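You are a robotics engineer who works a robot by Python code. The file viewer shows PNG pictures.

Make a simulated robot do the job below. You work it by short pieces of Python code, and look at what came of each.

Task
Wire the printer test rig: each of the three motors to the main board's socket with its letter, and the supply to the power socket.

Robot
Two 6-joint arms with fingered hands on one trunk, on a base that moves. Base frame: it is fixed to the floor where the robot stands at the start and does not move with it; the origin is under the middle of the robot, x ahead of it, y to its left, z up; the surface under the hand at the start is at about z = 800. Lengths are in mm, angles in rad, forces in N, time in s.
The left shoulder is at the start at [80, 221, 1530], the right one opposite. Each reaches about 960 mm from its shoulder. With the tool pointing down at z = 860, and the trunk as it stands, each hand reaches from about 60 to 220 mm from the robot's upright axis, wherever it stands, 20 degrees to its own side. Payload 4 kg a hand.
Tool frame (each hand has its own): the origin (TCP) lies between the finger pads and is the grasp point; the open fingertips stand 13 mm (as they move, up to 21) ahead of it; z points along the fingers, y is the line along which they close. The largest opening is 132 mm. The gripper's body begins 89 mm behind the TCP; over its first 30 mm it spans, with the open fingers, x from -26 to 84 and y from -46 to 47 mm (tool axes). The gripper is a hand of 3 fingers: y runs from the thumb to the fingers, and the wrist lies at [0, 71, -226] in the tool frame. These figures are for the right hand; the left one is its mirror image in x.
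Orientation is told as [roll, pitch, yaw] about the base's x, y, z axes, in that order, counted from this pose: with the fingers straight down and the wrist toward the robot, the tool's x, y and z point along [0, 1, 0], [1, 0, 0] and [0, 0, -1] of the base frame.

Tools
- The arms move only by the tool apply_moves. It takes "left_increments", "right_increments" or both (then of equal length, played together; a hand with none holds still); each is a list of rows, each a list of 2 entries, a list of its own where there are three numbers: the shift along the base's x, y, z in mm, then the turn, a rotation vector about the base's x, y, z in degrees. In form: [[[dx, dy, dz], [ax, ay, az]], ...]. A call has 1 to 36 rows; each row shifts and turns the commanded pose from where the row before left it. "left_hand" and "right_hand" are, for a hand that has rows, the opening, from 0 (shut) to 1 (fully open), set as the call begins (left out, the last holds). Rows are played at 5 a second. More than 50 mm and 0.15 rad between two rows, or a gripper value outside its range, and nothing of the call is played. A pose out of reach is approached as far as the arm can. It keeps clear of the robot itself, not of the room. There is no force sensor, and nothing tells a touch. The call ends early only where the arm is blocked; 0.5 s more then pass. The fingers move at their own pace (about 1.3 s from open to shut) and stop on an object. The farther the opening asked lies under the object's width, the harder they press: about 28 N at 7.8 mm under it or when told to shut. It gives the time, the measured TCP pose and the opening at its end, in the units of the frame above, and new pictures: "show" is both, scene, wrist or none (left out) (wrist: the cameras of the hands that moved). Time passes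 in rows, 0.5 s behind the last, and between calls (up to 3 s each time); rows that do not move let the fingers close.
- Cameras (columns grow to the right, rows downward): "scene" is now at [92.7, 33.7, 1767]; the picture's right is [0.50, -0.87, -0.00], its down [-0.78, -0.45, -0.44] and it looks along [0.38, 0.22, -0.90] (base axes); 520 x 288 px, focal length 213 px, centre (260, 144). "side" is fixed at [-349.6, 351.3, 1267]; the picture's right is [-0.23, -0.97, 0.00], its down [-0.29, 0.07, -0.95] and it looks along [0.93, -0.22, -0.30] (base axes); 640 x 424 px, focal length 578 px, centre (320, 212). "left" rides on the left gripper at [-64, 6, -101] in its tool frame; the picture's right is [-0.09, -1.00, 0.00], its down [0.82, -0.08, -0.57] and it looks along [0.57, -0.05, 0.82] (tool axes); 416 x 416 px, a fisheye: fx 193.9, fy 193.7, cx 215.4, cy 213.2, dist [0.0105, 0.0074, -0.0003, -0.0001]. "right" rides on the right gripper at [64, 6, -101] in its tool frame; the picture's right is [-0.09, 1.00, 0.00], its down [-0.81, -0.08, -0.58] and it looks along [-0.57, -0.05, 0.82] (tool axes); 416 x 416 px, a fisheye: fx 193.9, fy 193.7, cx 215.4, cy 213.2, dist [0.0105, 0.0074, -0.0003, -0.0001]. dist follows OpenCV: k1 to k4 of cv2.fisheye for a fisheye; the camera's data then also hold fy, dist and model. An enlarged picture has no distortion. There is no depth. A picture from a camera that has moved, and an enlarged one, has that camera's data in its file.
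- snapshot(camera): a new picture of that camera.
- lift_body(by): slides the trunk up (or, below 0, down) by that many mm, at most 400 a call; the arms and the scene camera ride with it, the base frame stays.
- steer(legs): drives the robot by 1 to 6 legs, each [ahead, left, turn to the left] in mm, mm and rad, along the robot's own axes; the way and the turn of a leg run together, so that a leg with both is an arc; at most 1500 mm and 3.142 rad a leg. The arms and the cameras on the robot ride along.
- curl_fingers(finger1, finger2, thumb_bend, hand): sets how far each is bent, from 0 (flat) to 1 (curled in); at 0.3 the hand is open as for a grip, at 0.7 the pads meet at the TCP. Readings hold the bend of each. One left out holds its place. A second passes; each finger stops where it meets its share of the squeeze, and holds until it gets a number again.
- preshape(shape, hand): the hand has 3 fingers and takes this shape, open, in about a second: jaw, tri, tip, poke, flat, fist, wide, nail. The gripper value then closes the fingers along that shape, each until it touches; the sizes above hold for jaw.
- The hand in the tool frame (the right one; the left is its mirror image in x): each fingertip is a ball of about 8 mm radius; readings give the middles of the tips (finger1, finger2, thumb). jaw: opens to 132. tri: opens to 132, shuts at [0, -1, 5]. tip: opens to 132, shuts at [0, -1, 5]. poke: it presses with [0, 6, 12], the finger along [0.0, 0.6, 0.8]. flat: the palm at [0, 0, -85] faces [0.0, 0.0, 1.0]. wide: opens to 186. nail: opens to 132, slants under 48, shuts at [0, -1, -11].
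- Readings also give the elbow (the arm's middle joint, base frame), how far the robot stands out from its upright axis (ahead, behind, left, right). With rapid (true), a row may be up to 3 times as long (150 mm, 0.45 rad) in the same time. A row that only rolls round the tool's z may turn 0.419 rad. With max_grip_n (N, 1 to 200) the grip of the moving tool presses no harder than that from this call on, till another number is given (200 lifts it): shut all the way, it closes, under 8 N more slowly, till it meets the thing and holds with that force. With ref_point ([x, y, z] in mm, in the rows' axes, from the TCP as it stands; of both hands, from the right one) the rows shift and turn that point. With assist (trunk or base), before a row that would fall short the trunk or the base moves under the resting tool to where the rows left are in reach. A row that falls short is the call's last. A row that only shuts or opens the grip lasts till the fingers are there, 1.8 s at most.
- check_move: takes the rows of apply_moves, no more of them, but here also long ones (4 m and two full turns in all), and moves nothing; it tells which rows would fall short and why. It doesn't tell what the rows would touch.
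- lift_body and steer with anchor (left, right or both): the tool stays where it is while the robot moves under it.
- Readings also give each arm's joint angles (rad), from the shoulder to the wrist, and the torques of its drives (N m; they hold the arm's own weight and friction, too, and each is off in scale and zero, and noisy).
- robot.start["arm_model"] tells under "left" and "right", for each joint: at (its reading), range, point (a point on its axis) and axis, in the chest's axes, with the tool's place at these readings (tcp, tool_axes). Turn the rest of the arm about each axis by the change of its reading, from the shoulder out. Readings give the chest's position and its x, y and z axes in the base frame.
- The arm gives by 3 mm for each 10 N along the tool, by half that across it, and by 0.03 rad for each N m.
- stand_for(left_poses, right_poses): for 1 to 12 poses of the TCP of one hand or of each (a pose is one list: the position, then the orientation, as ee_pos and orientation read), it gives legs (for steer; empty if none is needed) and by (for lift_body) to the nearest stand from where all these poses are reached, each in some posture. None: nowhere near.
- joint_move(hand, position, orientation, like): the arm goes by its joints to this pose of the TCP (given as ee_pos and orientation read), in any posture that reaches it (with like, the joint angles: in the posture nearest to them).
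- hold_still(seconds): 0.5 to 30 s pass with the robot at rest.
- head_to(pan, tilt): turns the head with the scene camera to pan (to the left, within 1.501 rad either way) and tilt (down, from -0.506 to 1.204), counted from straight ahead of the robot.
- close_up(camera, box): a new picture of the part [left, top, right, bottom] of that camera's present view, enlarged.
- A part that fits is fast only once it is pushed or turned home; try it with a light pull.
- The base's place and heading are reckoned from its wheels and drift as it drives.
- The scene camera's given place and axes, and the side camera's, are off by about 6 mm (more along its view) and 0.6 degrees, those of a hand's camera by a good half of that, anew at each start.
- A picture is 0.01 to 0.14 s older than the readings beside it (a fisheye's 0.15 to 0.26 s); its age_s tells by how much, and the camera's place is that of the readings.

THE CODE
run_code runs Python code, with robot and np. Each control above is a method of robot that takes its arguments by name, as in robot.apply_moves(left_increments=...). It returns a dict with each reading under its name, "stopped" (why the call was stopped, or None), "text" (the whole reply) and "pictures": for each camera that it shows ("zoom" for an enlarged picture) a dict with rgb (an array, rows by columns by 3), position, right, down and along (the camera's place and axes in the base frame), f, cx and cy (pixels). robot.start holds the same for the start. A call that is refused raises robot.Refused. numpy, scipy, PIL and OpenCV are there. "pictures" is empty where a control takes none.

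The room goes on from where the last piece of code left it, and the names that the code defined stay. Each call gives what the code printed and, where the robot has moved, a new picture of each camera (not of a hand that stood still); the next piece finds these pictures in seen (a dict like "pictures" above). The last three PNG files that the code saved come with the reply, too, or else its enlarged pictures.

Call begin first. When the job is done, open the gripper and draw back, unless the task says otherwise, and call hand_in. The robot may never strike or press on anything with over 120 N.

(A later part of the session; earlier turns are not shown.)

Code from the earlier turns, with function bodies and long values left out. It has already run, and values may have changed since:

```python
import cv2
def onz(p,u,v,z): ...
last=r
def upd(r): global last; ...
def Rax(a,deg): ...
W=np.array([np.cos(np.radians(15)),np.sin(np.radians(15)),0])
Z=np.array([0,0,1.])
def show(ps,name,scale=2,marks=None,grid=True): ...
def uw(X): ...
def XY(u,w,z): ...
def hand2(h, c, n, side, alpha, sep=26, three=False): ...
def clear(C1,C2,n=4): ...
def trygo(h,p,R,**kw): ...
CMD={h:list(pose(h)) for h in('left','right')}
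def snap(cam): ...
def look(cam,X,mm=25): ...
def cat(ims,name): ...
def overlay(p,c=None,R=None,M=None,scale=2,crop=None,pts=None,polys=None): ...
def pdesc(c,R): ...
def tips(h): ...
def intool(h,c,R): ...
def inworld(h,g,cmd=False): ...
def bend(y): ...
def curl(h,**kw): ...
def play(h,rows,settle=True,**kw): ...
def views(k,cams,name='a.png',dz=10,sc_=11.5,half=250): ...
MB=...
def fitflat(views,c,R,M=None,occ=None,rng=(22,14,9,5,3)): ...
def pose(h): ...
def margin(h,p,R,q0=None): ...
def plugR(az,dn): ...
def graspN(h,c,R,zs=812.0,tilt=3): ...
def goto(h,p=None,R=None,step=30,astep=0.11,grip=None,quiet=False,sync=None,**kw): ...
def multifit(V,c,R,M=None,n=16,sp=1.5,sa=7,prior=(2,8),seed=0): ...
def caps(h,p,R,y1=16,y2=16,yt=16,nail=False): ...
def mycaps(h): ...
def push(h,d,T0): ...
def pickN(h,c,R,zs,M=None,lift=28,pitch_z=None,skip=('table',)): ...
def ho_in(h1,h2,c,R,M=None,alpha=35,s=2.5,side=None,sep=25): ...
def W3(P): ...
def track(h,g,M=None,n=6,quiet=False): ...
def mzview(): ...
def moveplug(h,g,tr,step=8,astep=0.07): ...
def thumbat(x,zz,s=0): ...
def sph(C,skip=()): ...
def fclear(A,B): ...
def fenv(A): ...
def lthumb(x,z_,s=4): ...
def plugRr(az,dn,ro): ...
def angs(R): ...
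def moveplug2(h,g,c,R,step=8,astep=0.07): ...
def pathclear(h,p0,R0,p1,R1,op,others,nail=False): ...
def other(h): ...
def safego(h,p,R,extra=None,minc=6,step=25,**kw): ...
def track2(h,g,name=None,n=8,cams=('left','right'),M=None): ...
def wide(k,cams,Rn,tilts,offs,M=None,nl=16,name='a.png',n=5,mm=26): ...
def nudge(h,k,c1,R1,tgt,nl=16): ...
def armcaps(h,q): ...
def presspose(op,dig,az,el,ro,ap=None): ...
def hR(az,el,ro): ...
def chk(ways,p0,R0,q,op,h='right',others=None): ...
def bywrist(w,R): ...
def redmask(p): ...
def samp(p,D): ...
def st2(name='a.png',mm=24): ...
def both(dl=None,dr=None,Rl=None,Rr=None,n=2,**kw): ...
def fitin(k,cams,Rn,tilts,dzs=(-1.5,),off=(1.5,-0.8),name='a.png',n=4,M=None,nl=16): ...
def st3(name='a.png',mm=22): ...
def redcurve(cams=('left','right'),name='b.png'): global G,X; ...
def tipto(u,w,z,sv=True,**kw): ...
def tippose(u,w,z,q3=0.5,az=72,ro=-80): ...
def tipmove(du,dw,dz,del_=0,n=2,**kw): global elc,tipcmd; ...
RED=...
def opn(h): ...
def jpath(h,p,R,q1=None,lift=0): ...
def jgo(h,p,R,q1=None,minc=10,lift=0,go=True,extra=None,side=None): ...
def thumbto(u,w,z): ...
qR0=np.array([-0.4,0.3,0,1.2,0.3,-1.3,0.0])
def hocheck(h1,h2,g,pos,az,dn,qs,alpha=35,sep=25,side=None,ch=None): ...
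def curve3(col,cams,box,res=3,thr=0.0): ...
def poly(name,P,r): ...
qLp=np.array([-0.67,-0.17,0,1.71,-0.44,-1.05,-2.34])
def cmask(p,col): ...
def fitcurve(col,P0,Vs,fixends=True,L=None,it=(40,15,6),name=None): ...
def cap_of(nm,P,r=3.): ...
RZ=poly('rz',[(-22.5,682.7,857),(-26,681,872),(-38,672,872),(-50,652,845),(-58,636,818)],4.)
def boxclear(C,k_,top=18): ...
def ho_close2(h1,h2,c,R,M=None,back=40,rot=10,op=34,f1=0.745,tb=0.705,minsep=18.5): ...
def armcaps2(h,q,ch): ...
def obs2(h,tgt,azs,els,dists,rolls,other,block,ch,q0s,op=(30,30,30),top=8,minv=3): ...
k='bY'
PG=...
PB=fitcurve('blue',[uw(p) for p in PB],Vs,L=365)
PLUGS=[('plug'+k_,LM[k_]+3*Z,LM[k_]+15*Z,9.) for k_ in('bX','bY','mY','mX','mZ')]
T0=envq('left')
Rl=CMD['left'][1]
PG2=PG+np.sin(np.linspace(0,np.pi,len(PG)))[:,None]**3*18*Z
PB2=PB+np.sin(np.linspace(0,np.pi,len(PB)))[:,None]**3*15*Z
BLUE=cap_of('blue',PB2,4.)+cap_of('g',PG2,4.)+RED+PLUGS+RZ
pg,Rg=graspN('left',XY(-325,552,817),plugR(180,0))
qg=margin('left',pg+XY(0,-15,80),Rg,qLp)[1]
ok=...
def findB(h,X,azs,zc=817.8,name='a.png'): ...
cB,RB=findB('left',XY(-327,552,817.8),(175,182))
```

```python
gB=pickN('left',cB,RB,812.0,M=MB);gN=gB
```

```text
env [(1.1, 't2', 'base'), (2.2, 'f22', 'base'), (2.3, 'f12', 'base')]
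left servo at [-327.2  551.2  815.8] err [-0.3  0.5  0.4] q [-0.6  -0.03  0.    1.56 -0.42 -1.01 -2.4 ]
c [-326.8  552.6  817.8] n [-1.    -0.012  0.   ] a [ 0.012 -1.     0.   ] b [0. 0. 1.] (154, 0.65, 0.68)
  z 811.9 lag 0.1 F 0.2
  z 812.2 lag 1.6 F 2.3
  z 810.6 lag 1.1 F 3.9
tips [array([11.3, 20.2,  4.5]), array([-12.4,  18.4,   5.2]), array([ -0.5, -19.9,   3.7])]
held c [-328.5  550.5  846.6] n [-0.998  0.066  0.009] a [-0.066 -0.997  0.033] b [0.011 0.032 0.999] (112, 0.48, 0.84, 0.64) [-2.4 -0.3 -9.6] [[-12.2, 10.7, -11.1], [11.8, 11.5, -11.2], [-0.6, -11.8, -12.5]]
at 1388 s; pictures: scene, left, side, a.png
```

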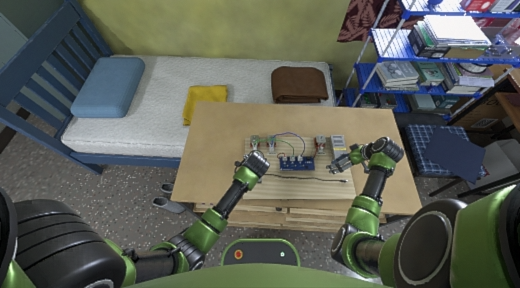

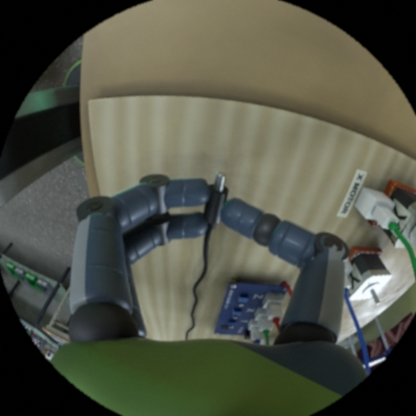

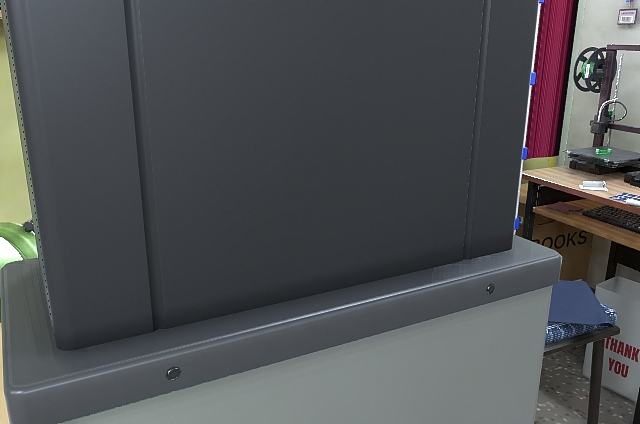

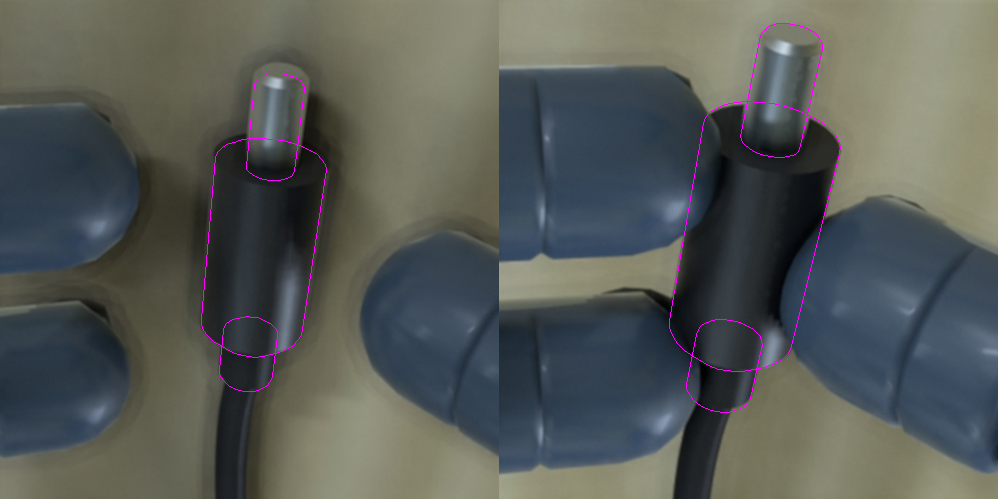

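```python
gB=(gB[0],pose('left')[1].T@plugR(angs(inworld('left',gB)[1])[0],0));gN=gB
for pos in [(-330,530,880),(-300,520,880)]:
    for az in (195,205): hocheck('left','right',gB,pos,az,45,[qR0])
ok=moveplug('left',gB,((-325,540,860),190,22),step=8)
gB,i1=track('left',gB,MB);i2=i1
cat([i1,i2],'b.png')
```

```text
(-330, 530, 880) 195 45 m 0.59 0.61 0.45 arm 84 env [(43.0, 't0', 'base')] cab 95.5 [-0.3 -0.3  0.   1.8  0.3 -0.6 -2.4] [-0.4 -0.2  0.   1.8  0.1 -1.4 -0.7]
(-330, 530, 880) 205 45 m 0.74 0.57 0.38 arm 84 env [(43.0, 't0', 'base')] cab 88.1 [-0.4 -0.3  0.   1.8 -0.1 -0.6 -1.9] [-0.3 -0.2  0.   1.8  0.2 -1.4 -0.9]
(-300, 520, 880) 195 45 m 0.77 0.61 0.44 arm 84 env [(43.0, 't0', 'base')] cab 97.5 [-0.4 -0.3  0.   1.8  0.1 -0.6 -2.2] [-0.3 -0.3  0.   1.9  0.2 -1.4 -0.8]
(-300, 520, 880) 205 45 m 0.75 0.56 0.37 arm 84 env [(43.0, 't0', 'base')] cab 91.6 [-0.5 -0.3  0.   1.8 -0.3 -0.6 -1.7] [-0.2 -0.2  0.   1.8  0.2 -1.5 -1. ]
((-325, 540, 860), 190, 22) margin 0.77 [(38.8, 'f12', 'base')] [(74.2, 't0', 'plugmX')]
c [-326.4  541.1  860.6] n [-0.931 -0.17  -0.323] a [ 0.166 -0.985  0.039] b [-0.325 -0.017  0.945] (101, 0.45, 0.84, 0.74) [ -3.1  -0.3 -10.5] rot in hand [-2. -3. -1.] [[-12.2, 10.7, -11.1], [11.8, 11.5, -11.2], [-0.6, -11.8, -12.5]]
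at 1391 s; pictures: scene, left, side, b.png
```

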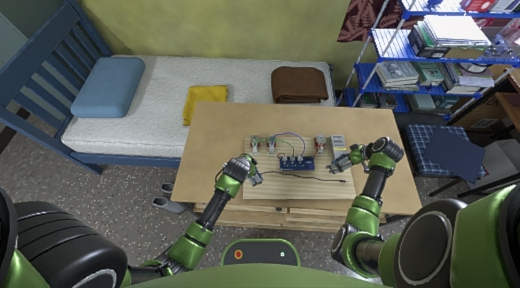

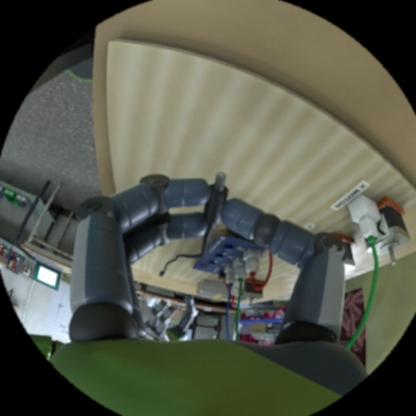

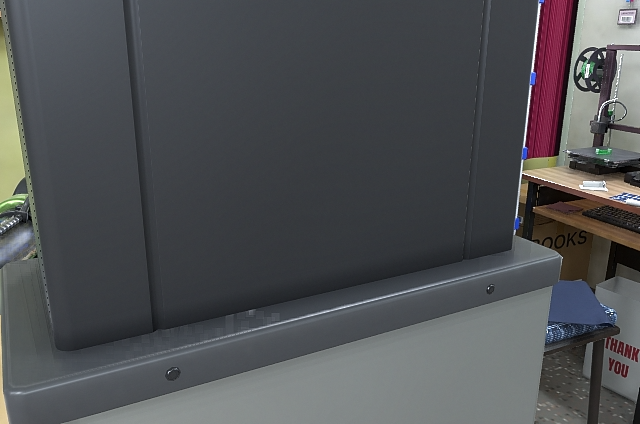

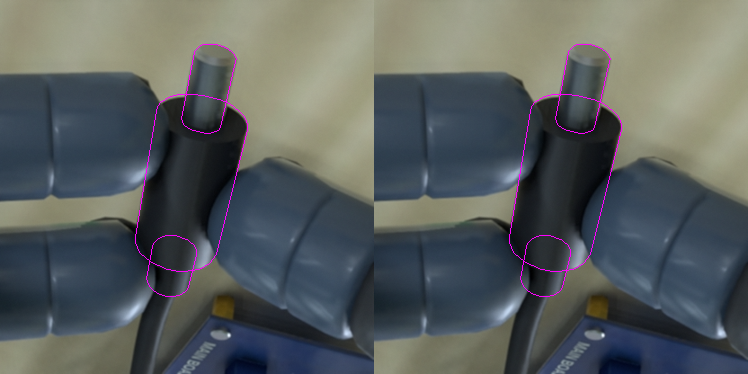

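```python
ok=moveplug('left',gB,((-325,530,880),195,45),step=8)
gB,i1=track('left',gB,MB);cat([i1],'b.png')
c,R=inworld('left',gB);R=plugR(*angs(R)[:2]);gB=intool('left',c,R);sd=-R[:,1]*np.sign(R[:,1]@W)
BLK=poly('k',[tuple(uw(c-15*R[:,0])),(-270,545,912),(-200,545,905),(-110,535,860),(-30,527,820),(50,522,817)],6.)
curl('right',finger1=bend(22),finger2=bend(30),thumb_bend=bend(19))
p2,R2=hand2('right',c-3*R[:,0],R[:,0],sd,38,23);q2=margin('right',p2-110*R2[:,2],R2,qR0)[1]
CMD['right']=list(pose('right'))
for lf in (20,50): jgo('right',p2-115*R2[:,2]+15*Z,R2,q2,go=False,lift=lf,extra=BLUE+BLK)
show([look('scene',XY(-150,560,815),330)],'a.png',2,grid=False)
```

```text
((-325, 530, 880), 195, 45) margin 0.62 [(54.5, 'f12', 'base')] [(96.2, 't0', 'plugmX')]
c [-325.7  529.6  878.4] n [-0.659 -0.167 -0.733] a [ 0.192 -0.98   0.05 ] b [-0.727 -0.108  0.678] (94, 0.42, 0.76, 0.71) [-2.8 -0.2 -9.8] rot in hand [-7. -1. -0.] [[-12.2, 10.7, -11.1], [11.8, 11.5, -11.2], [-0.6, -11.8, -12.5]]
right tips [[11.7, 22.8, 5.4], [-12.0, 31.1, 6.3], [-0.2, -20.5, 4.0]] [0.61, 0.56, 0.62]
jgo 38 env/hand/cables/arm [ 37.  74.  20. 121.] margin 0.34 q [-0.16 -0.45  0.    2.23  0.17 -1.58 -0.81]
jgo 38 env/hand/cables/arm [ 39.  74.  46. 121.] margin 0.34 q [-0.16 -0.45  0.    2.23  0.17 -1.58 -0.81]
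at 1394 s; pictures: scene, right, left, side, b.png, a.png
```

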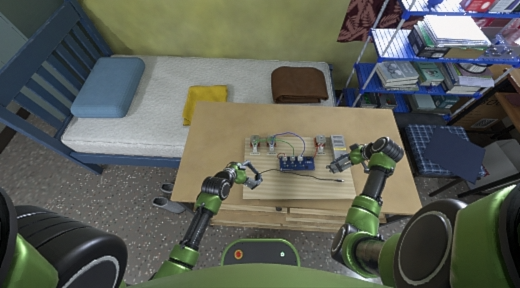

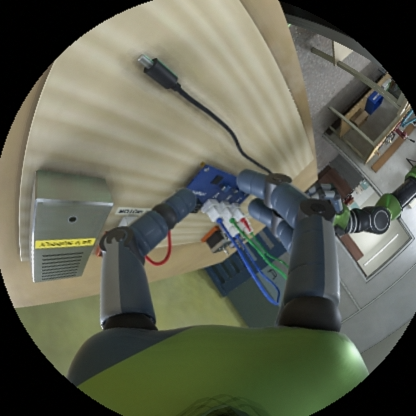

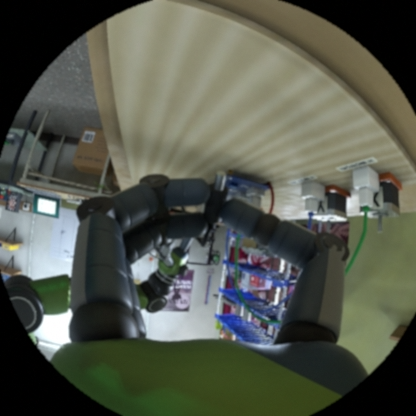

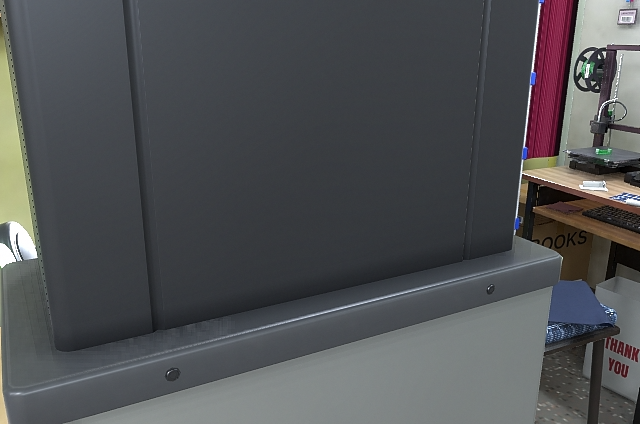

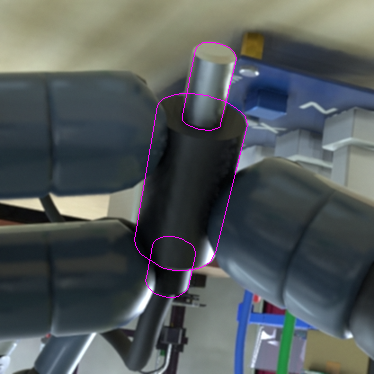

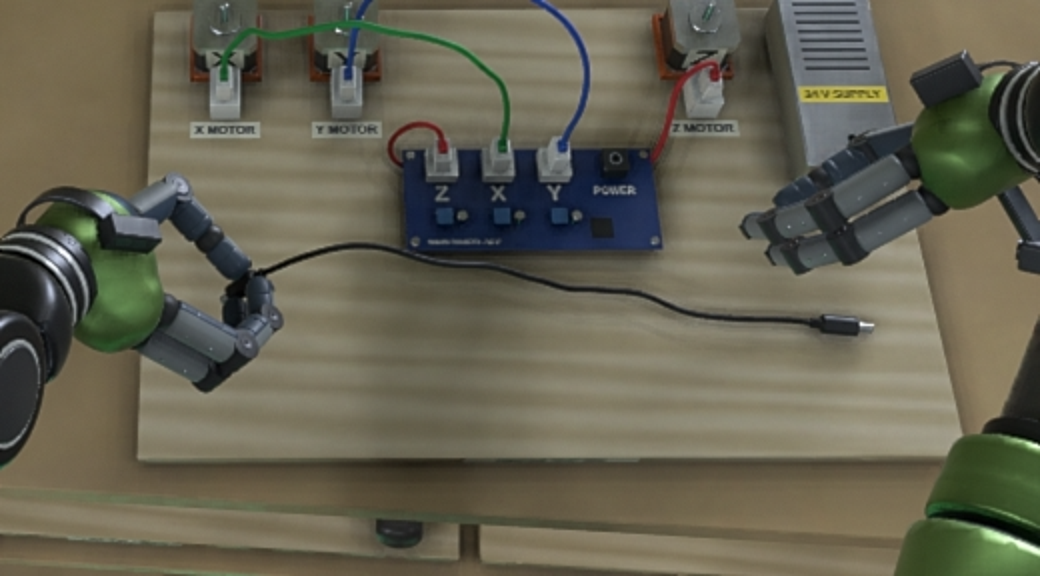

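```python
upd(robot.lift_body(by=50,anchor='left'));upd(robot.hold_still(seconds=0.5))
for h in('left','right'): CMD[h]=list(pose(h))
c,R=inworld('left',gB);p2,R2=hand2('right',c-3*R[:,0],R[:,0],sd,38,23);q2=margin('right',p2-110*R2[:,2],R2,qR0)[1]
if jgo('right',p2-95*R2[:,2]+15*Z,R2,q2,lift=25,extra=BLUE+BLK):
    gB,ims=track2('left',gB,'b.png',M=MB)
    c,R=inworld('left',gB);R=plugR(*angs(R)[:2]);gB=intool('left',c,R)
    print([(R.T@(t-c)).round(1) for t in tips('left')])
    for ro in (-20,-10,0,10,20):
      for s_ in (0,2,4):
        sd=Rax(R[:,0],ro)@(-R[:,1]*np.sign(R[:,1]@W));p2,R2=hand2('right',c-s_*R[:,0],R[:,0],sd,38,23.5)
        print(ro,s_,clear(mycaps('left'),caps('right',p2,R2,10,74,10),2),min(clear(mycaps('left'),caps('right',p2-d*R2[:,2],R2,26,74,20),1)[0] for d in (28,21,14,7,0)))
show([snap('right')],'a.png',1.6)
```

```text
jgo 35 env/hand/cables/arm [ 85.  57.  33. 109.] margin 0.54 q [-0.21 -0.42  0.    2.03  0.16 -1.4  -0.78]
right at [-252.8  489.1  954.1] [-0.2  -0.43  0.    2.04  0.17 -1.4  -0.8 ]
[-326.8  529.2  878.4] (192, 46, -9) (96, 0.47, 0.82, 0.67) [ -3.2  -0.2 -10.2] turned [-7. -1. -1.] [[-12.2, 10.7, -11.1], [11.8, 11.5, -11.2], [-0.6, -11.8, -12.5]]
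[array([ 7.8, 11.8,  0.4]), array([-16.1,  10. ,   1.5]), array([ -1.2, -11.8,   2.6])]
-20 0 [(-1.0, 't2', 't2'), (-0.2, 'f12', 'f12')] (4.1, 'f21', 'f12')
-20 2 [(-1.1, 't2', 't2'), (0.8, 'f12', 'f12')] (4.9, 'f21', 'f12')
-20 4 [(-0.8, 't2', 't2'), (0.1, 'f22', 'f12')] (5.9, 'f21', 'f12')
-10 0 [(0.5, 't2', 't2'), (1.0, 't2', 'f12')] (7.6, 'f22', 'f12')
-10 2 [(0.4, 't2', 't2'), (0.8, 't2', 'f12')] (7.6, 'f22', 't2')
-10 4 [(0.6, 't2', 't2'), (0.9, 't2', 'f12')] (7.2, 'f22', 't2')
0 0 [(-0.6, 't2', 'f12'), (1.8, 't2', 't2')] (5.7, 'f22', 't2')
0 2 [(-0.7, 't2', 'f12'), (1.8, 't2', 't2')] (5.5, 'f22', 't2')
0 4 [(-0.6, 't2', 'f12'), (2.0, 't2', 't2')] (5.5, 'f22', 't2')
10 0 [(-2.2, 't2', 'f12'), (0.9, 'f12', 't2')] (2.2, 'f22', 't2')
10 2 [(-2.4, 't2', 'f12'), (2.0, 'f12', 't2')] (2.6, 'f22', 't2')
10 4 [(-2.3, 't2', 'f12'), (1.6, 'f22', 't2')] (2.5, 'f22', 't2')
20 0 [(-4.0, 't2', 'f12'), (-0.5, 'f12', 't2')] (-2.4, 'f21', 't2')
20 2 [(-4.2, 't2', 'f12'), (0.7, 'f12', 't2')] (-2.1, 'f21', 't2')
20 4 [(-4.1, 't2', 'f12'), (0.1, 'f22', 't2')] (-1.6, 'f21', 't2')
at 1405 s; pictures: scene, right, side, b.png, a.png
```

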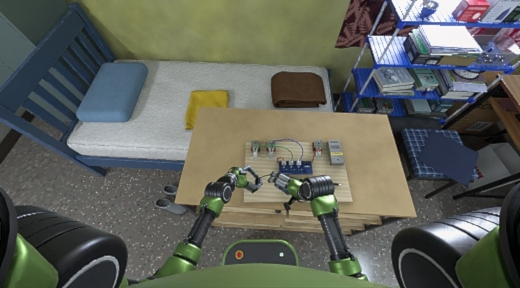

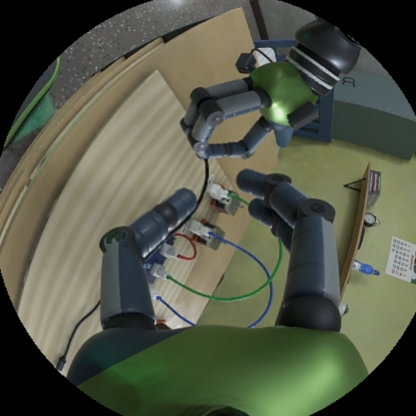

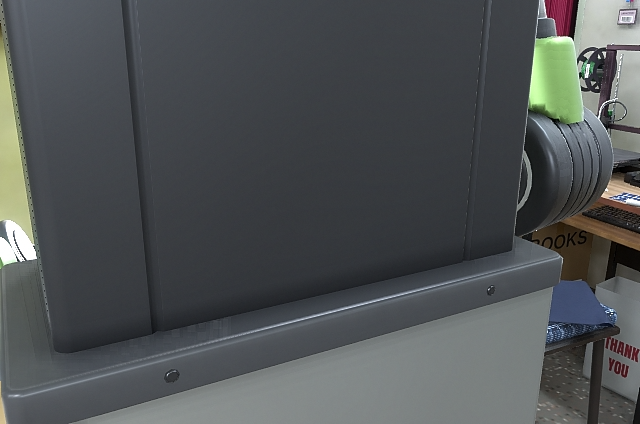

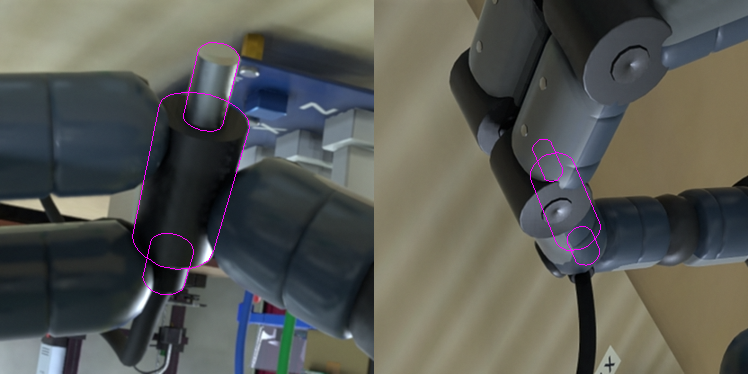

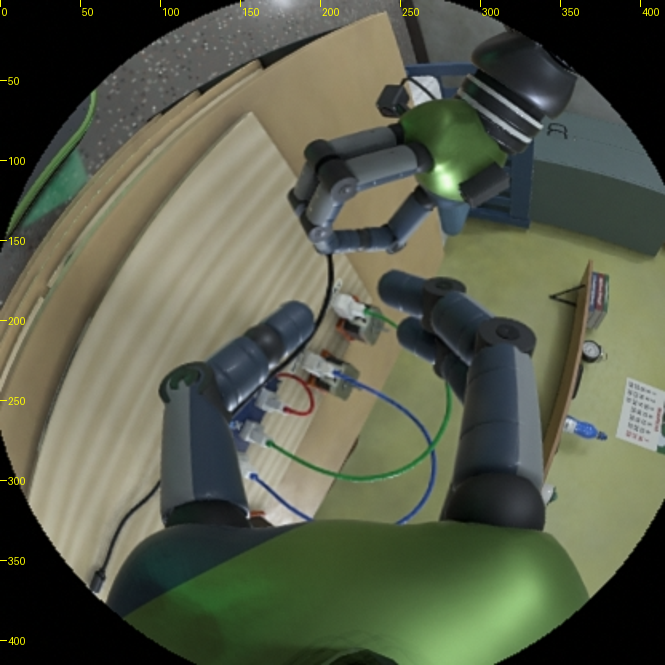

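```python
sd=Rax(R[:,0],-7)@(-R[:,1]*np.sign(R[:,1]@W))
curl('right',finger1=bend(25),finger2=bend(70),thumb_bend=bend(19));upd(robot.hold_still(seconds=0.5))
p2,R2=hand2('right',c-4.5*R[:,0],R[:,0],sd,38,23.5)
if trygo('right',p2-40*R2[:,2],R2,step=12):
    ho_in('left','right',c,R,M=MB,alpha=38,s=4.5,side=sd,sep=23.5)
```

```text
right tips [[12.3, 25.5, 4.8], [-12.1, 69.9, 5.0], [-0.2, -20.5, 4.0]] [0.59, 0.33, 0.62]
right at uw [-290.6  514.2  906.5] err [-1.4  0.1  1. ] [ 0.1  0.  -0.1] q [-0.29 -0.35  0.    1.81  0.18 -1.16 -0.81]
right servo at [-318.2  533.1  884.8] err [-0.5  0.2 -0.1] q [-0.37 -0.26  0.    1.68  0.15 -1.1  -0.72]
[(6.5, 'f12', 't2'), (7.2, 't2', 'f12')] tips in plug frame [array([-8.7, -3.5, 26.4]), array([-35.5, -34.7,  56.1]), array([ -1.5,   1.4, -20.4])]
at 1423 s; pictures: scene, right, left, side, b.png
```

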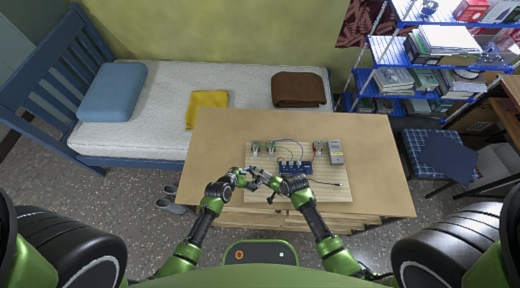

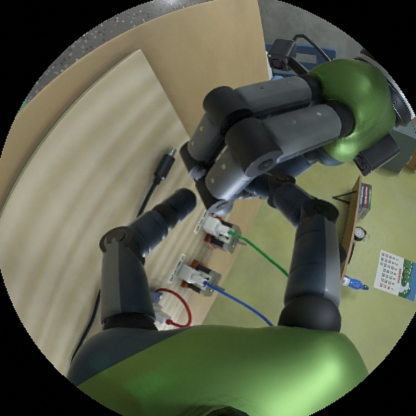

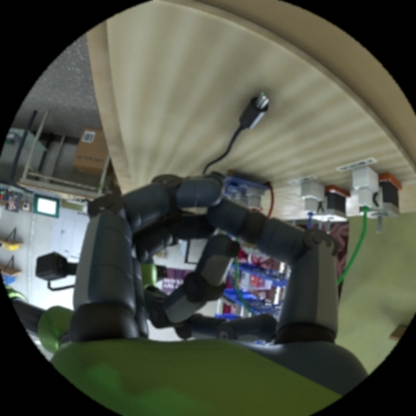

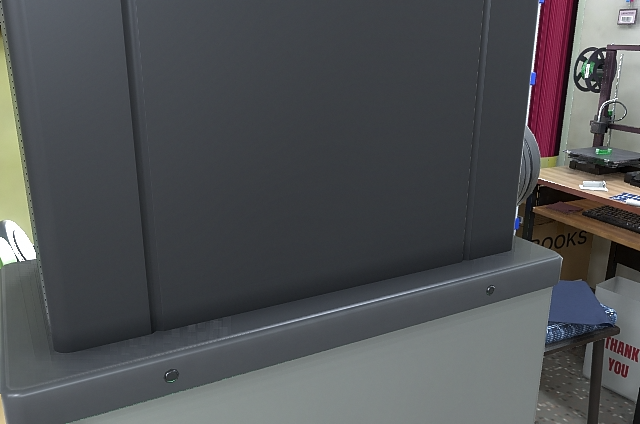

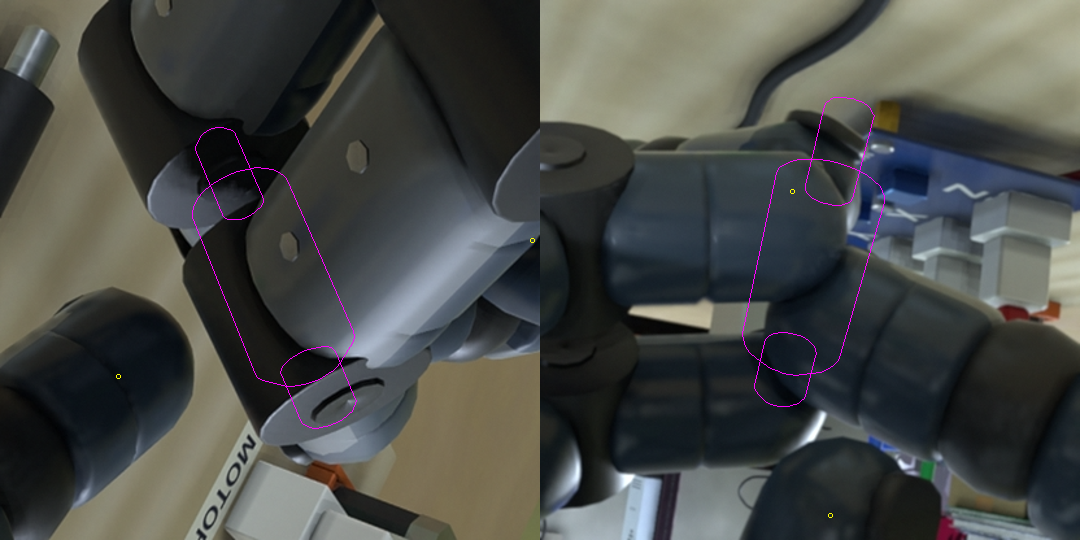

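```python
print(last['left_fingertips'])
Rr=CMD['right'][1]
goto('right',CMD['right'][0]-45*Rr[:,2],step=10,quiet=True)
safego('right',CMD['right'][0]+XY(70,-25,45),Rr)
play('left',[[[0,0,0],[0,0,0]]]*3,left_hand=23/132,max_grip_n=200)
show([look('scene',XY(-150,560,815),330)],'a.png',2.4,grid=False)
show([snap('left'),snap('right')],'b.png',1.5)
```

```text
[[-11.9, 4.6, -10.4], [11.5, 3.3, -11.1], [-0.1, -5.1, -12.9]]
  clear 69.7 [21.1, 99.0]
at 1436 s; pictures: scene, right, left, side, a.png, b.png
```

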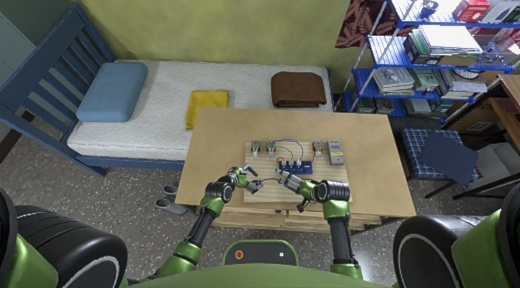

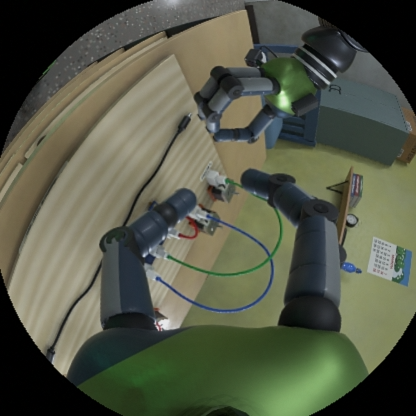

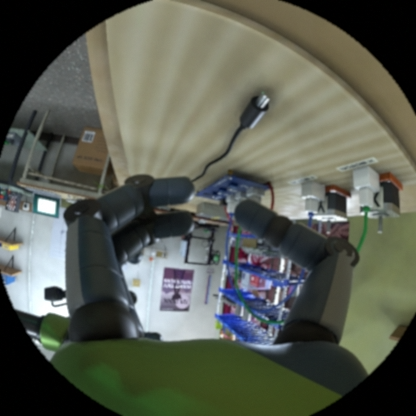

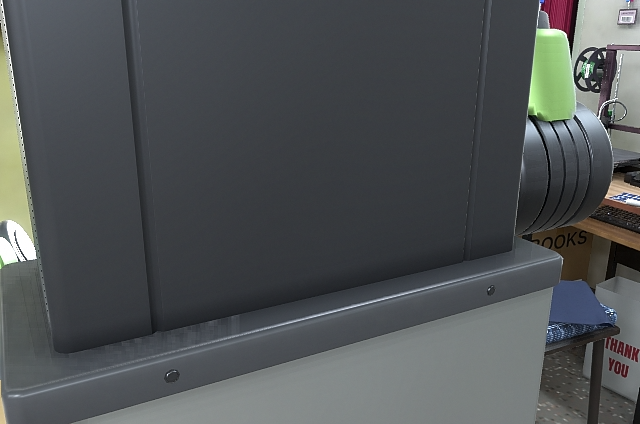

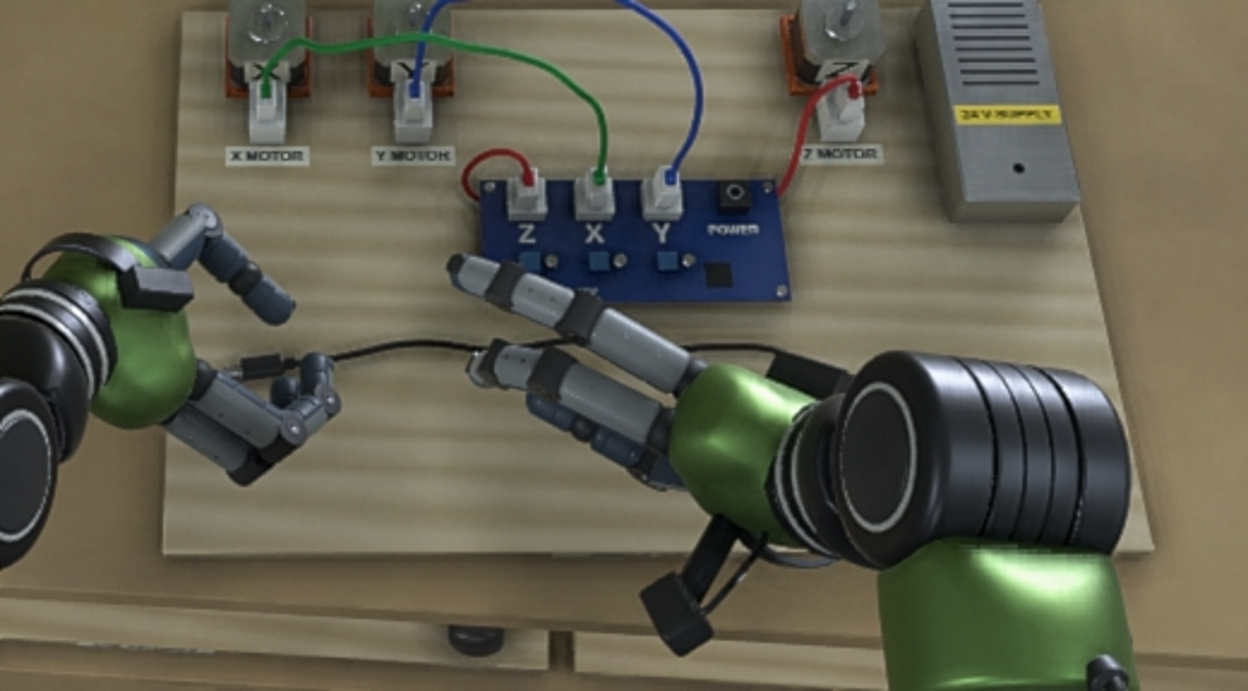

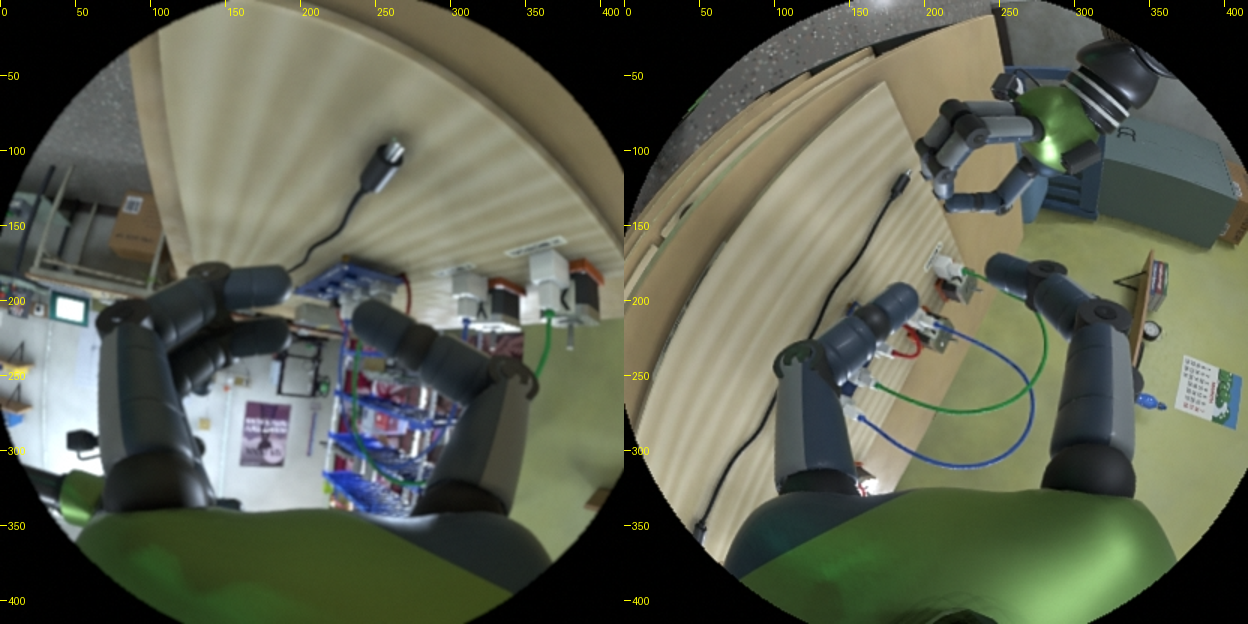

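```python
import inspect
s1=robot.close_up(camera='scene',box=[200,60,420,240])
from PIL import Image
Image.fromarray(robot.snapshot(camera='scene')['pictures']['scene']['rgb']).resize((1040,576)).save('a.png')
Image.fromarray(robot.snapshot(camera='side')['pictures']['side']['rgb']).resize((1280,848)).save('b.png')
Image.fromarray(robot.snapshot(camera='left')['pictures']['left']['rgb']).resize((832,832)).save('c.png')
```

```text
at 1436 s; pictures: a.png, b.png, c.png
```

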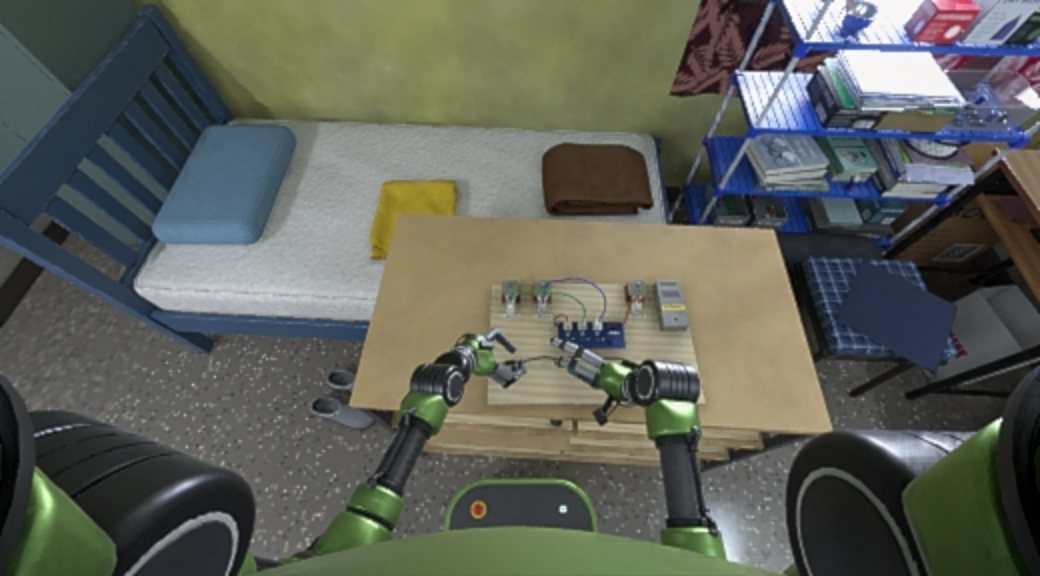

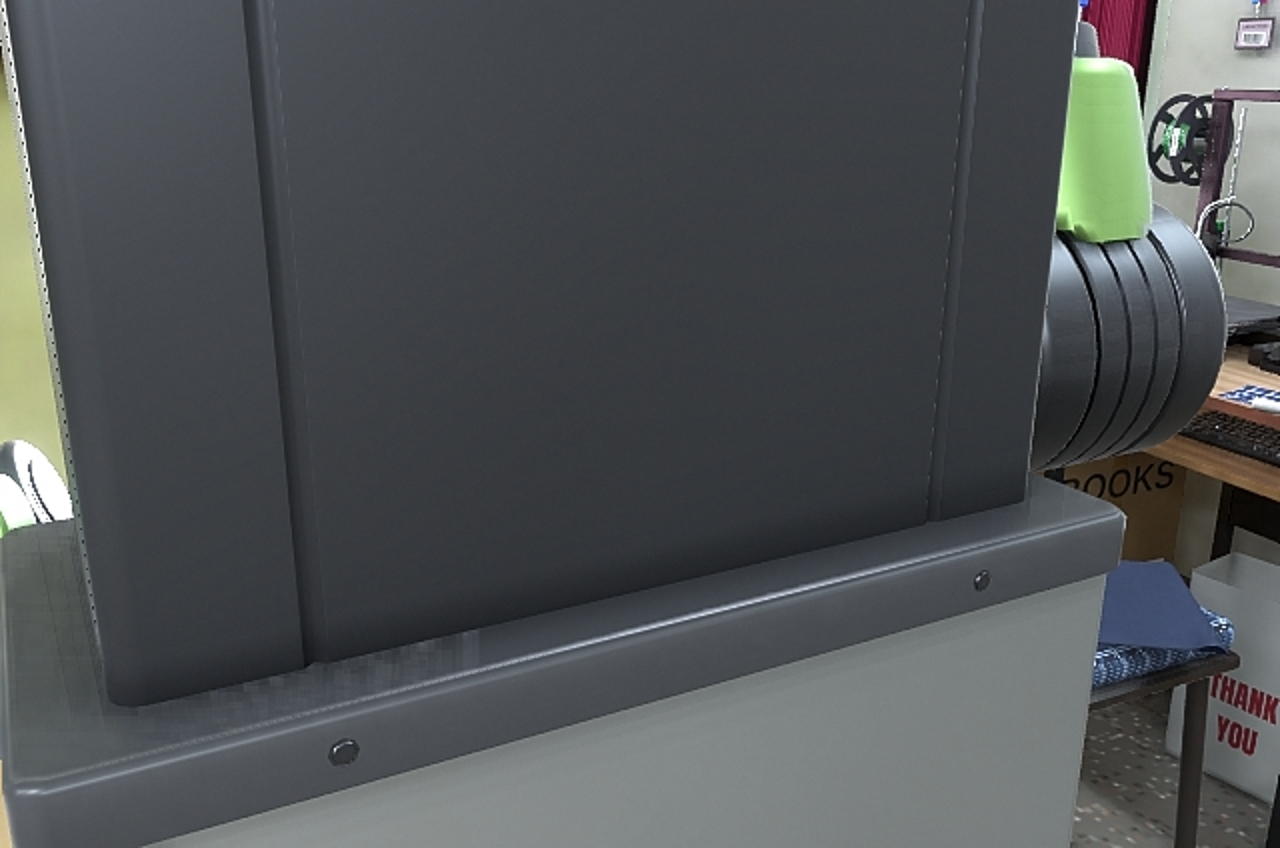

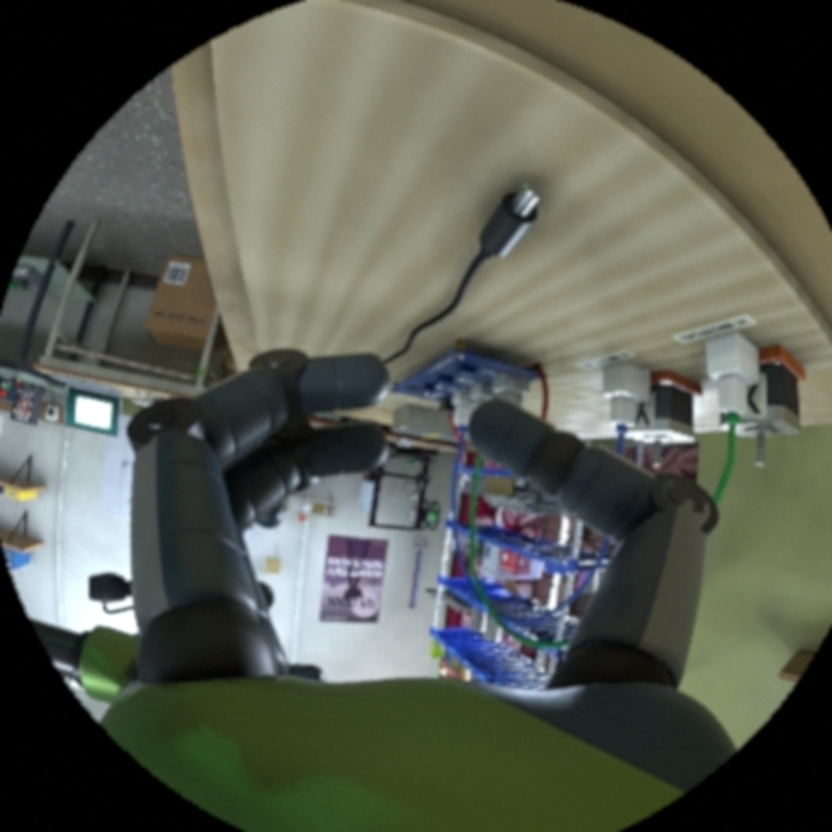

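```python
c=XY(-338,535,817.8);R=plugR(188,0)
pg,Rg=graspN('left',c,R,812.0)
print(uw(pose('left')[0]),last['left_shape'],last['left_fingertips'])
ok=safego('left',pg+[0,0,48],Rg,step=15)
print(ok,np.round(last['left_joint angles'],2))
if ok:
    cB,RB=findB('left',c,(178,188,198,208))
```

```text
[-315.564  532.547  874.547] nail [[-12.3, 18.9, -10.0], [12.3, 18.8, -9.5], [0.4, -21.2, -12.4]]
  clear 49.1 [38.2, 77.6]
True [-0.62 -0.07  0.    1.58 -0.5  -1.06 -2.24]
c [-336.8  543.1  817.8] n [-0.99  -0.144  0.   ] a [ 0.144 -0.99   0.   ] b [0. 0. 1.] (147, 0.5, 0.79)
at 1438 s; pictures: scene, left, side, a.png
```

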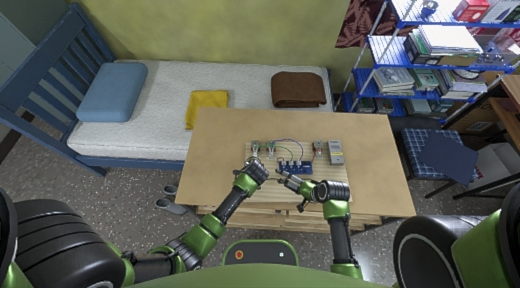

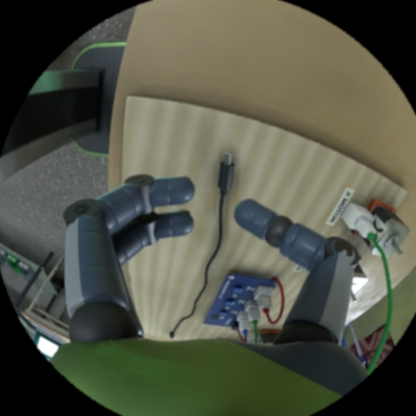

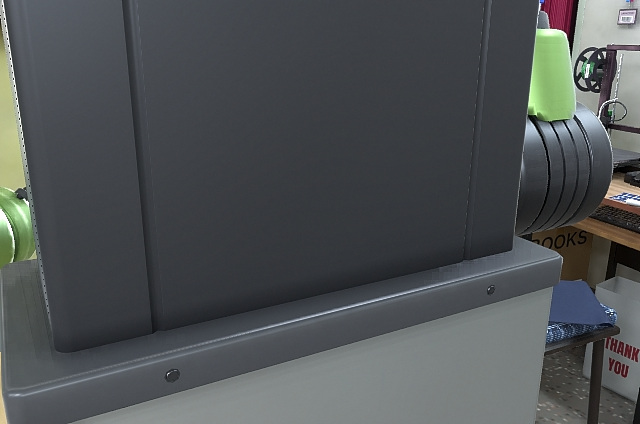

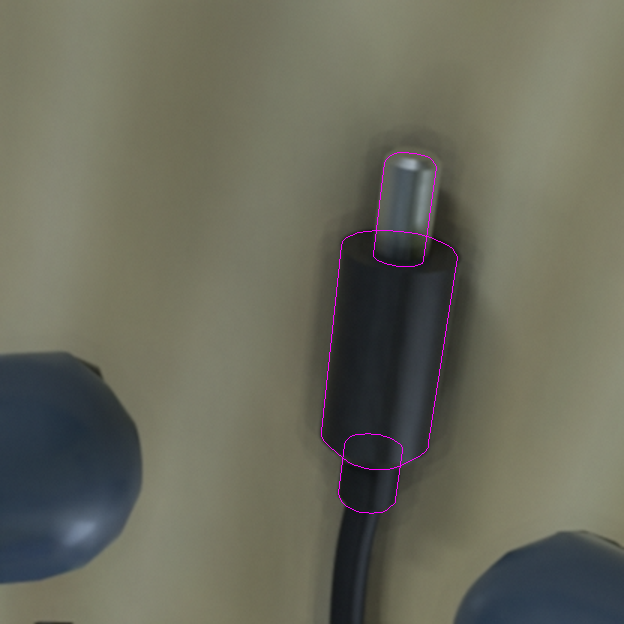

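```python
gB=pickN('left',cB,RB,812.0,M=MB,lift=22)
print(gB)
```

```text
env [(1.1, 't2', 'base'), (2.2, 'f12', 'base'), (2.2, 'f22', 'base')]
left servo at [-337.6  540.9  813.6] err [-1.  -1.1 -1.8] q [-0.61 -0.02  0.    1.4  -0.53 -0.95 -2.17]
c [-338.1  541.8  817.8] n [-0.99 -0.14  0.  ] a [ 0.14 -0.99  0.  ] b [0. 0. 1.] (154, 0.88, 0.75)
  z 811.8 lag 2.2 F 1.9
tips [array([12. , 19.3,  5.1]), array([-12.6,  19. ,   4.5]), array([  0.4, -19.9,   5. ])]
held c [-338.8  541.2  843.7] n [-0.982 -0.184  0.047] a [ 0.19  -0.954  0.232] b [0.002 0.237 0.972] (99, 0.58, 0.86, 0.63) [ 0.5 -0.5 -9.9] [[-12.1, 11.2, -10.9], [12.4, 12.1, -11.7], [0.6, -12.8, -12.1]]
(array([ 0.508, -0.494, -9.925]), array([[-0.998,  0.047,  0.035],
       [ 0.04 ,  0.983, -0.178],
       [-0.043, -0.176, -0.983]]))
at 1449 s; pictures: scene, left, side, a.png
```

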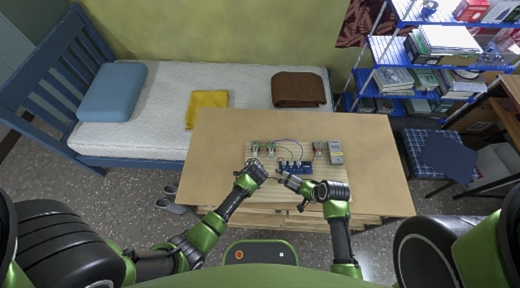

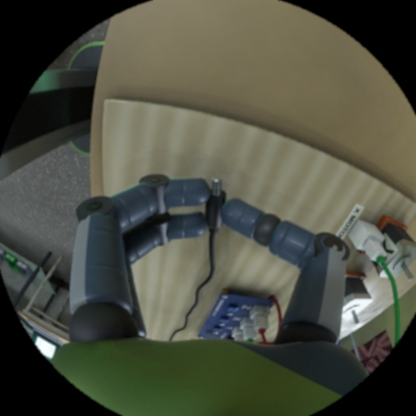

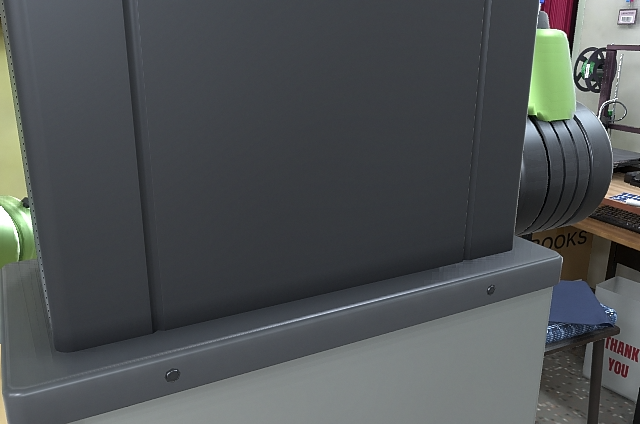

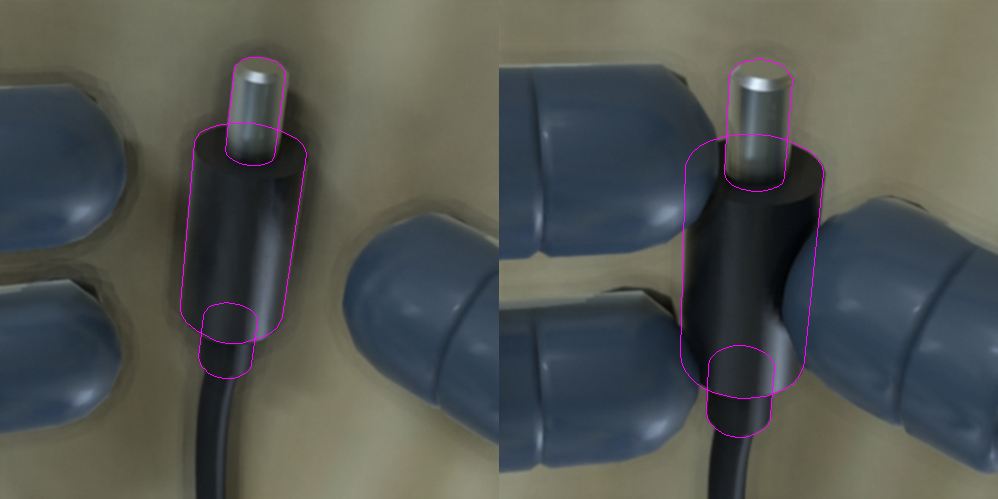

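```python
def canon(g,h):
    n=g[1][:,0];b=np.array([0,0,-1.]);b=b-n*(b@n);b/=np.linalg.norm(b);return (g[0],np.array([n,np.cross(b,n),b]).T)
gB=canon(gB,'left');c,R=inworld('left',gB)
zl=look('left',c,22);zr=look('right',c,26)
c1,R1,qf=multifit([zl,zr],c,R,MB,n=10,sp=1.5,sa=5);print(pdesc(c1,R1),qf,intool('left',c1,R1)[0].round(1))
cat([overlay(zl,c1,R1,MB,scale=1.3,pts=tips('left')),overlay(zr,c1,R1,MB,scale=1.3,pts=tips('left'))],'a.png')
show(snap('right'),'b.png',2,marks=[c])
print(last['left_fingertips'])
```

```text
c [-337.   541.5  840.6] n [-0.982 -0.187 -0.013] a [ 0.185 -0.977  0.105] b [-0.032  0.101  0.994] (120, 0.49, 0.7, 0.62) [ 2.3 -0.6 -6.9]
[[-12.1, 11.2, -10.9], [12.4, 12.1, -11.7], [0.6, -12.8, -12.1]]
at 1449 s; pictures: a.png, b.png
```

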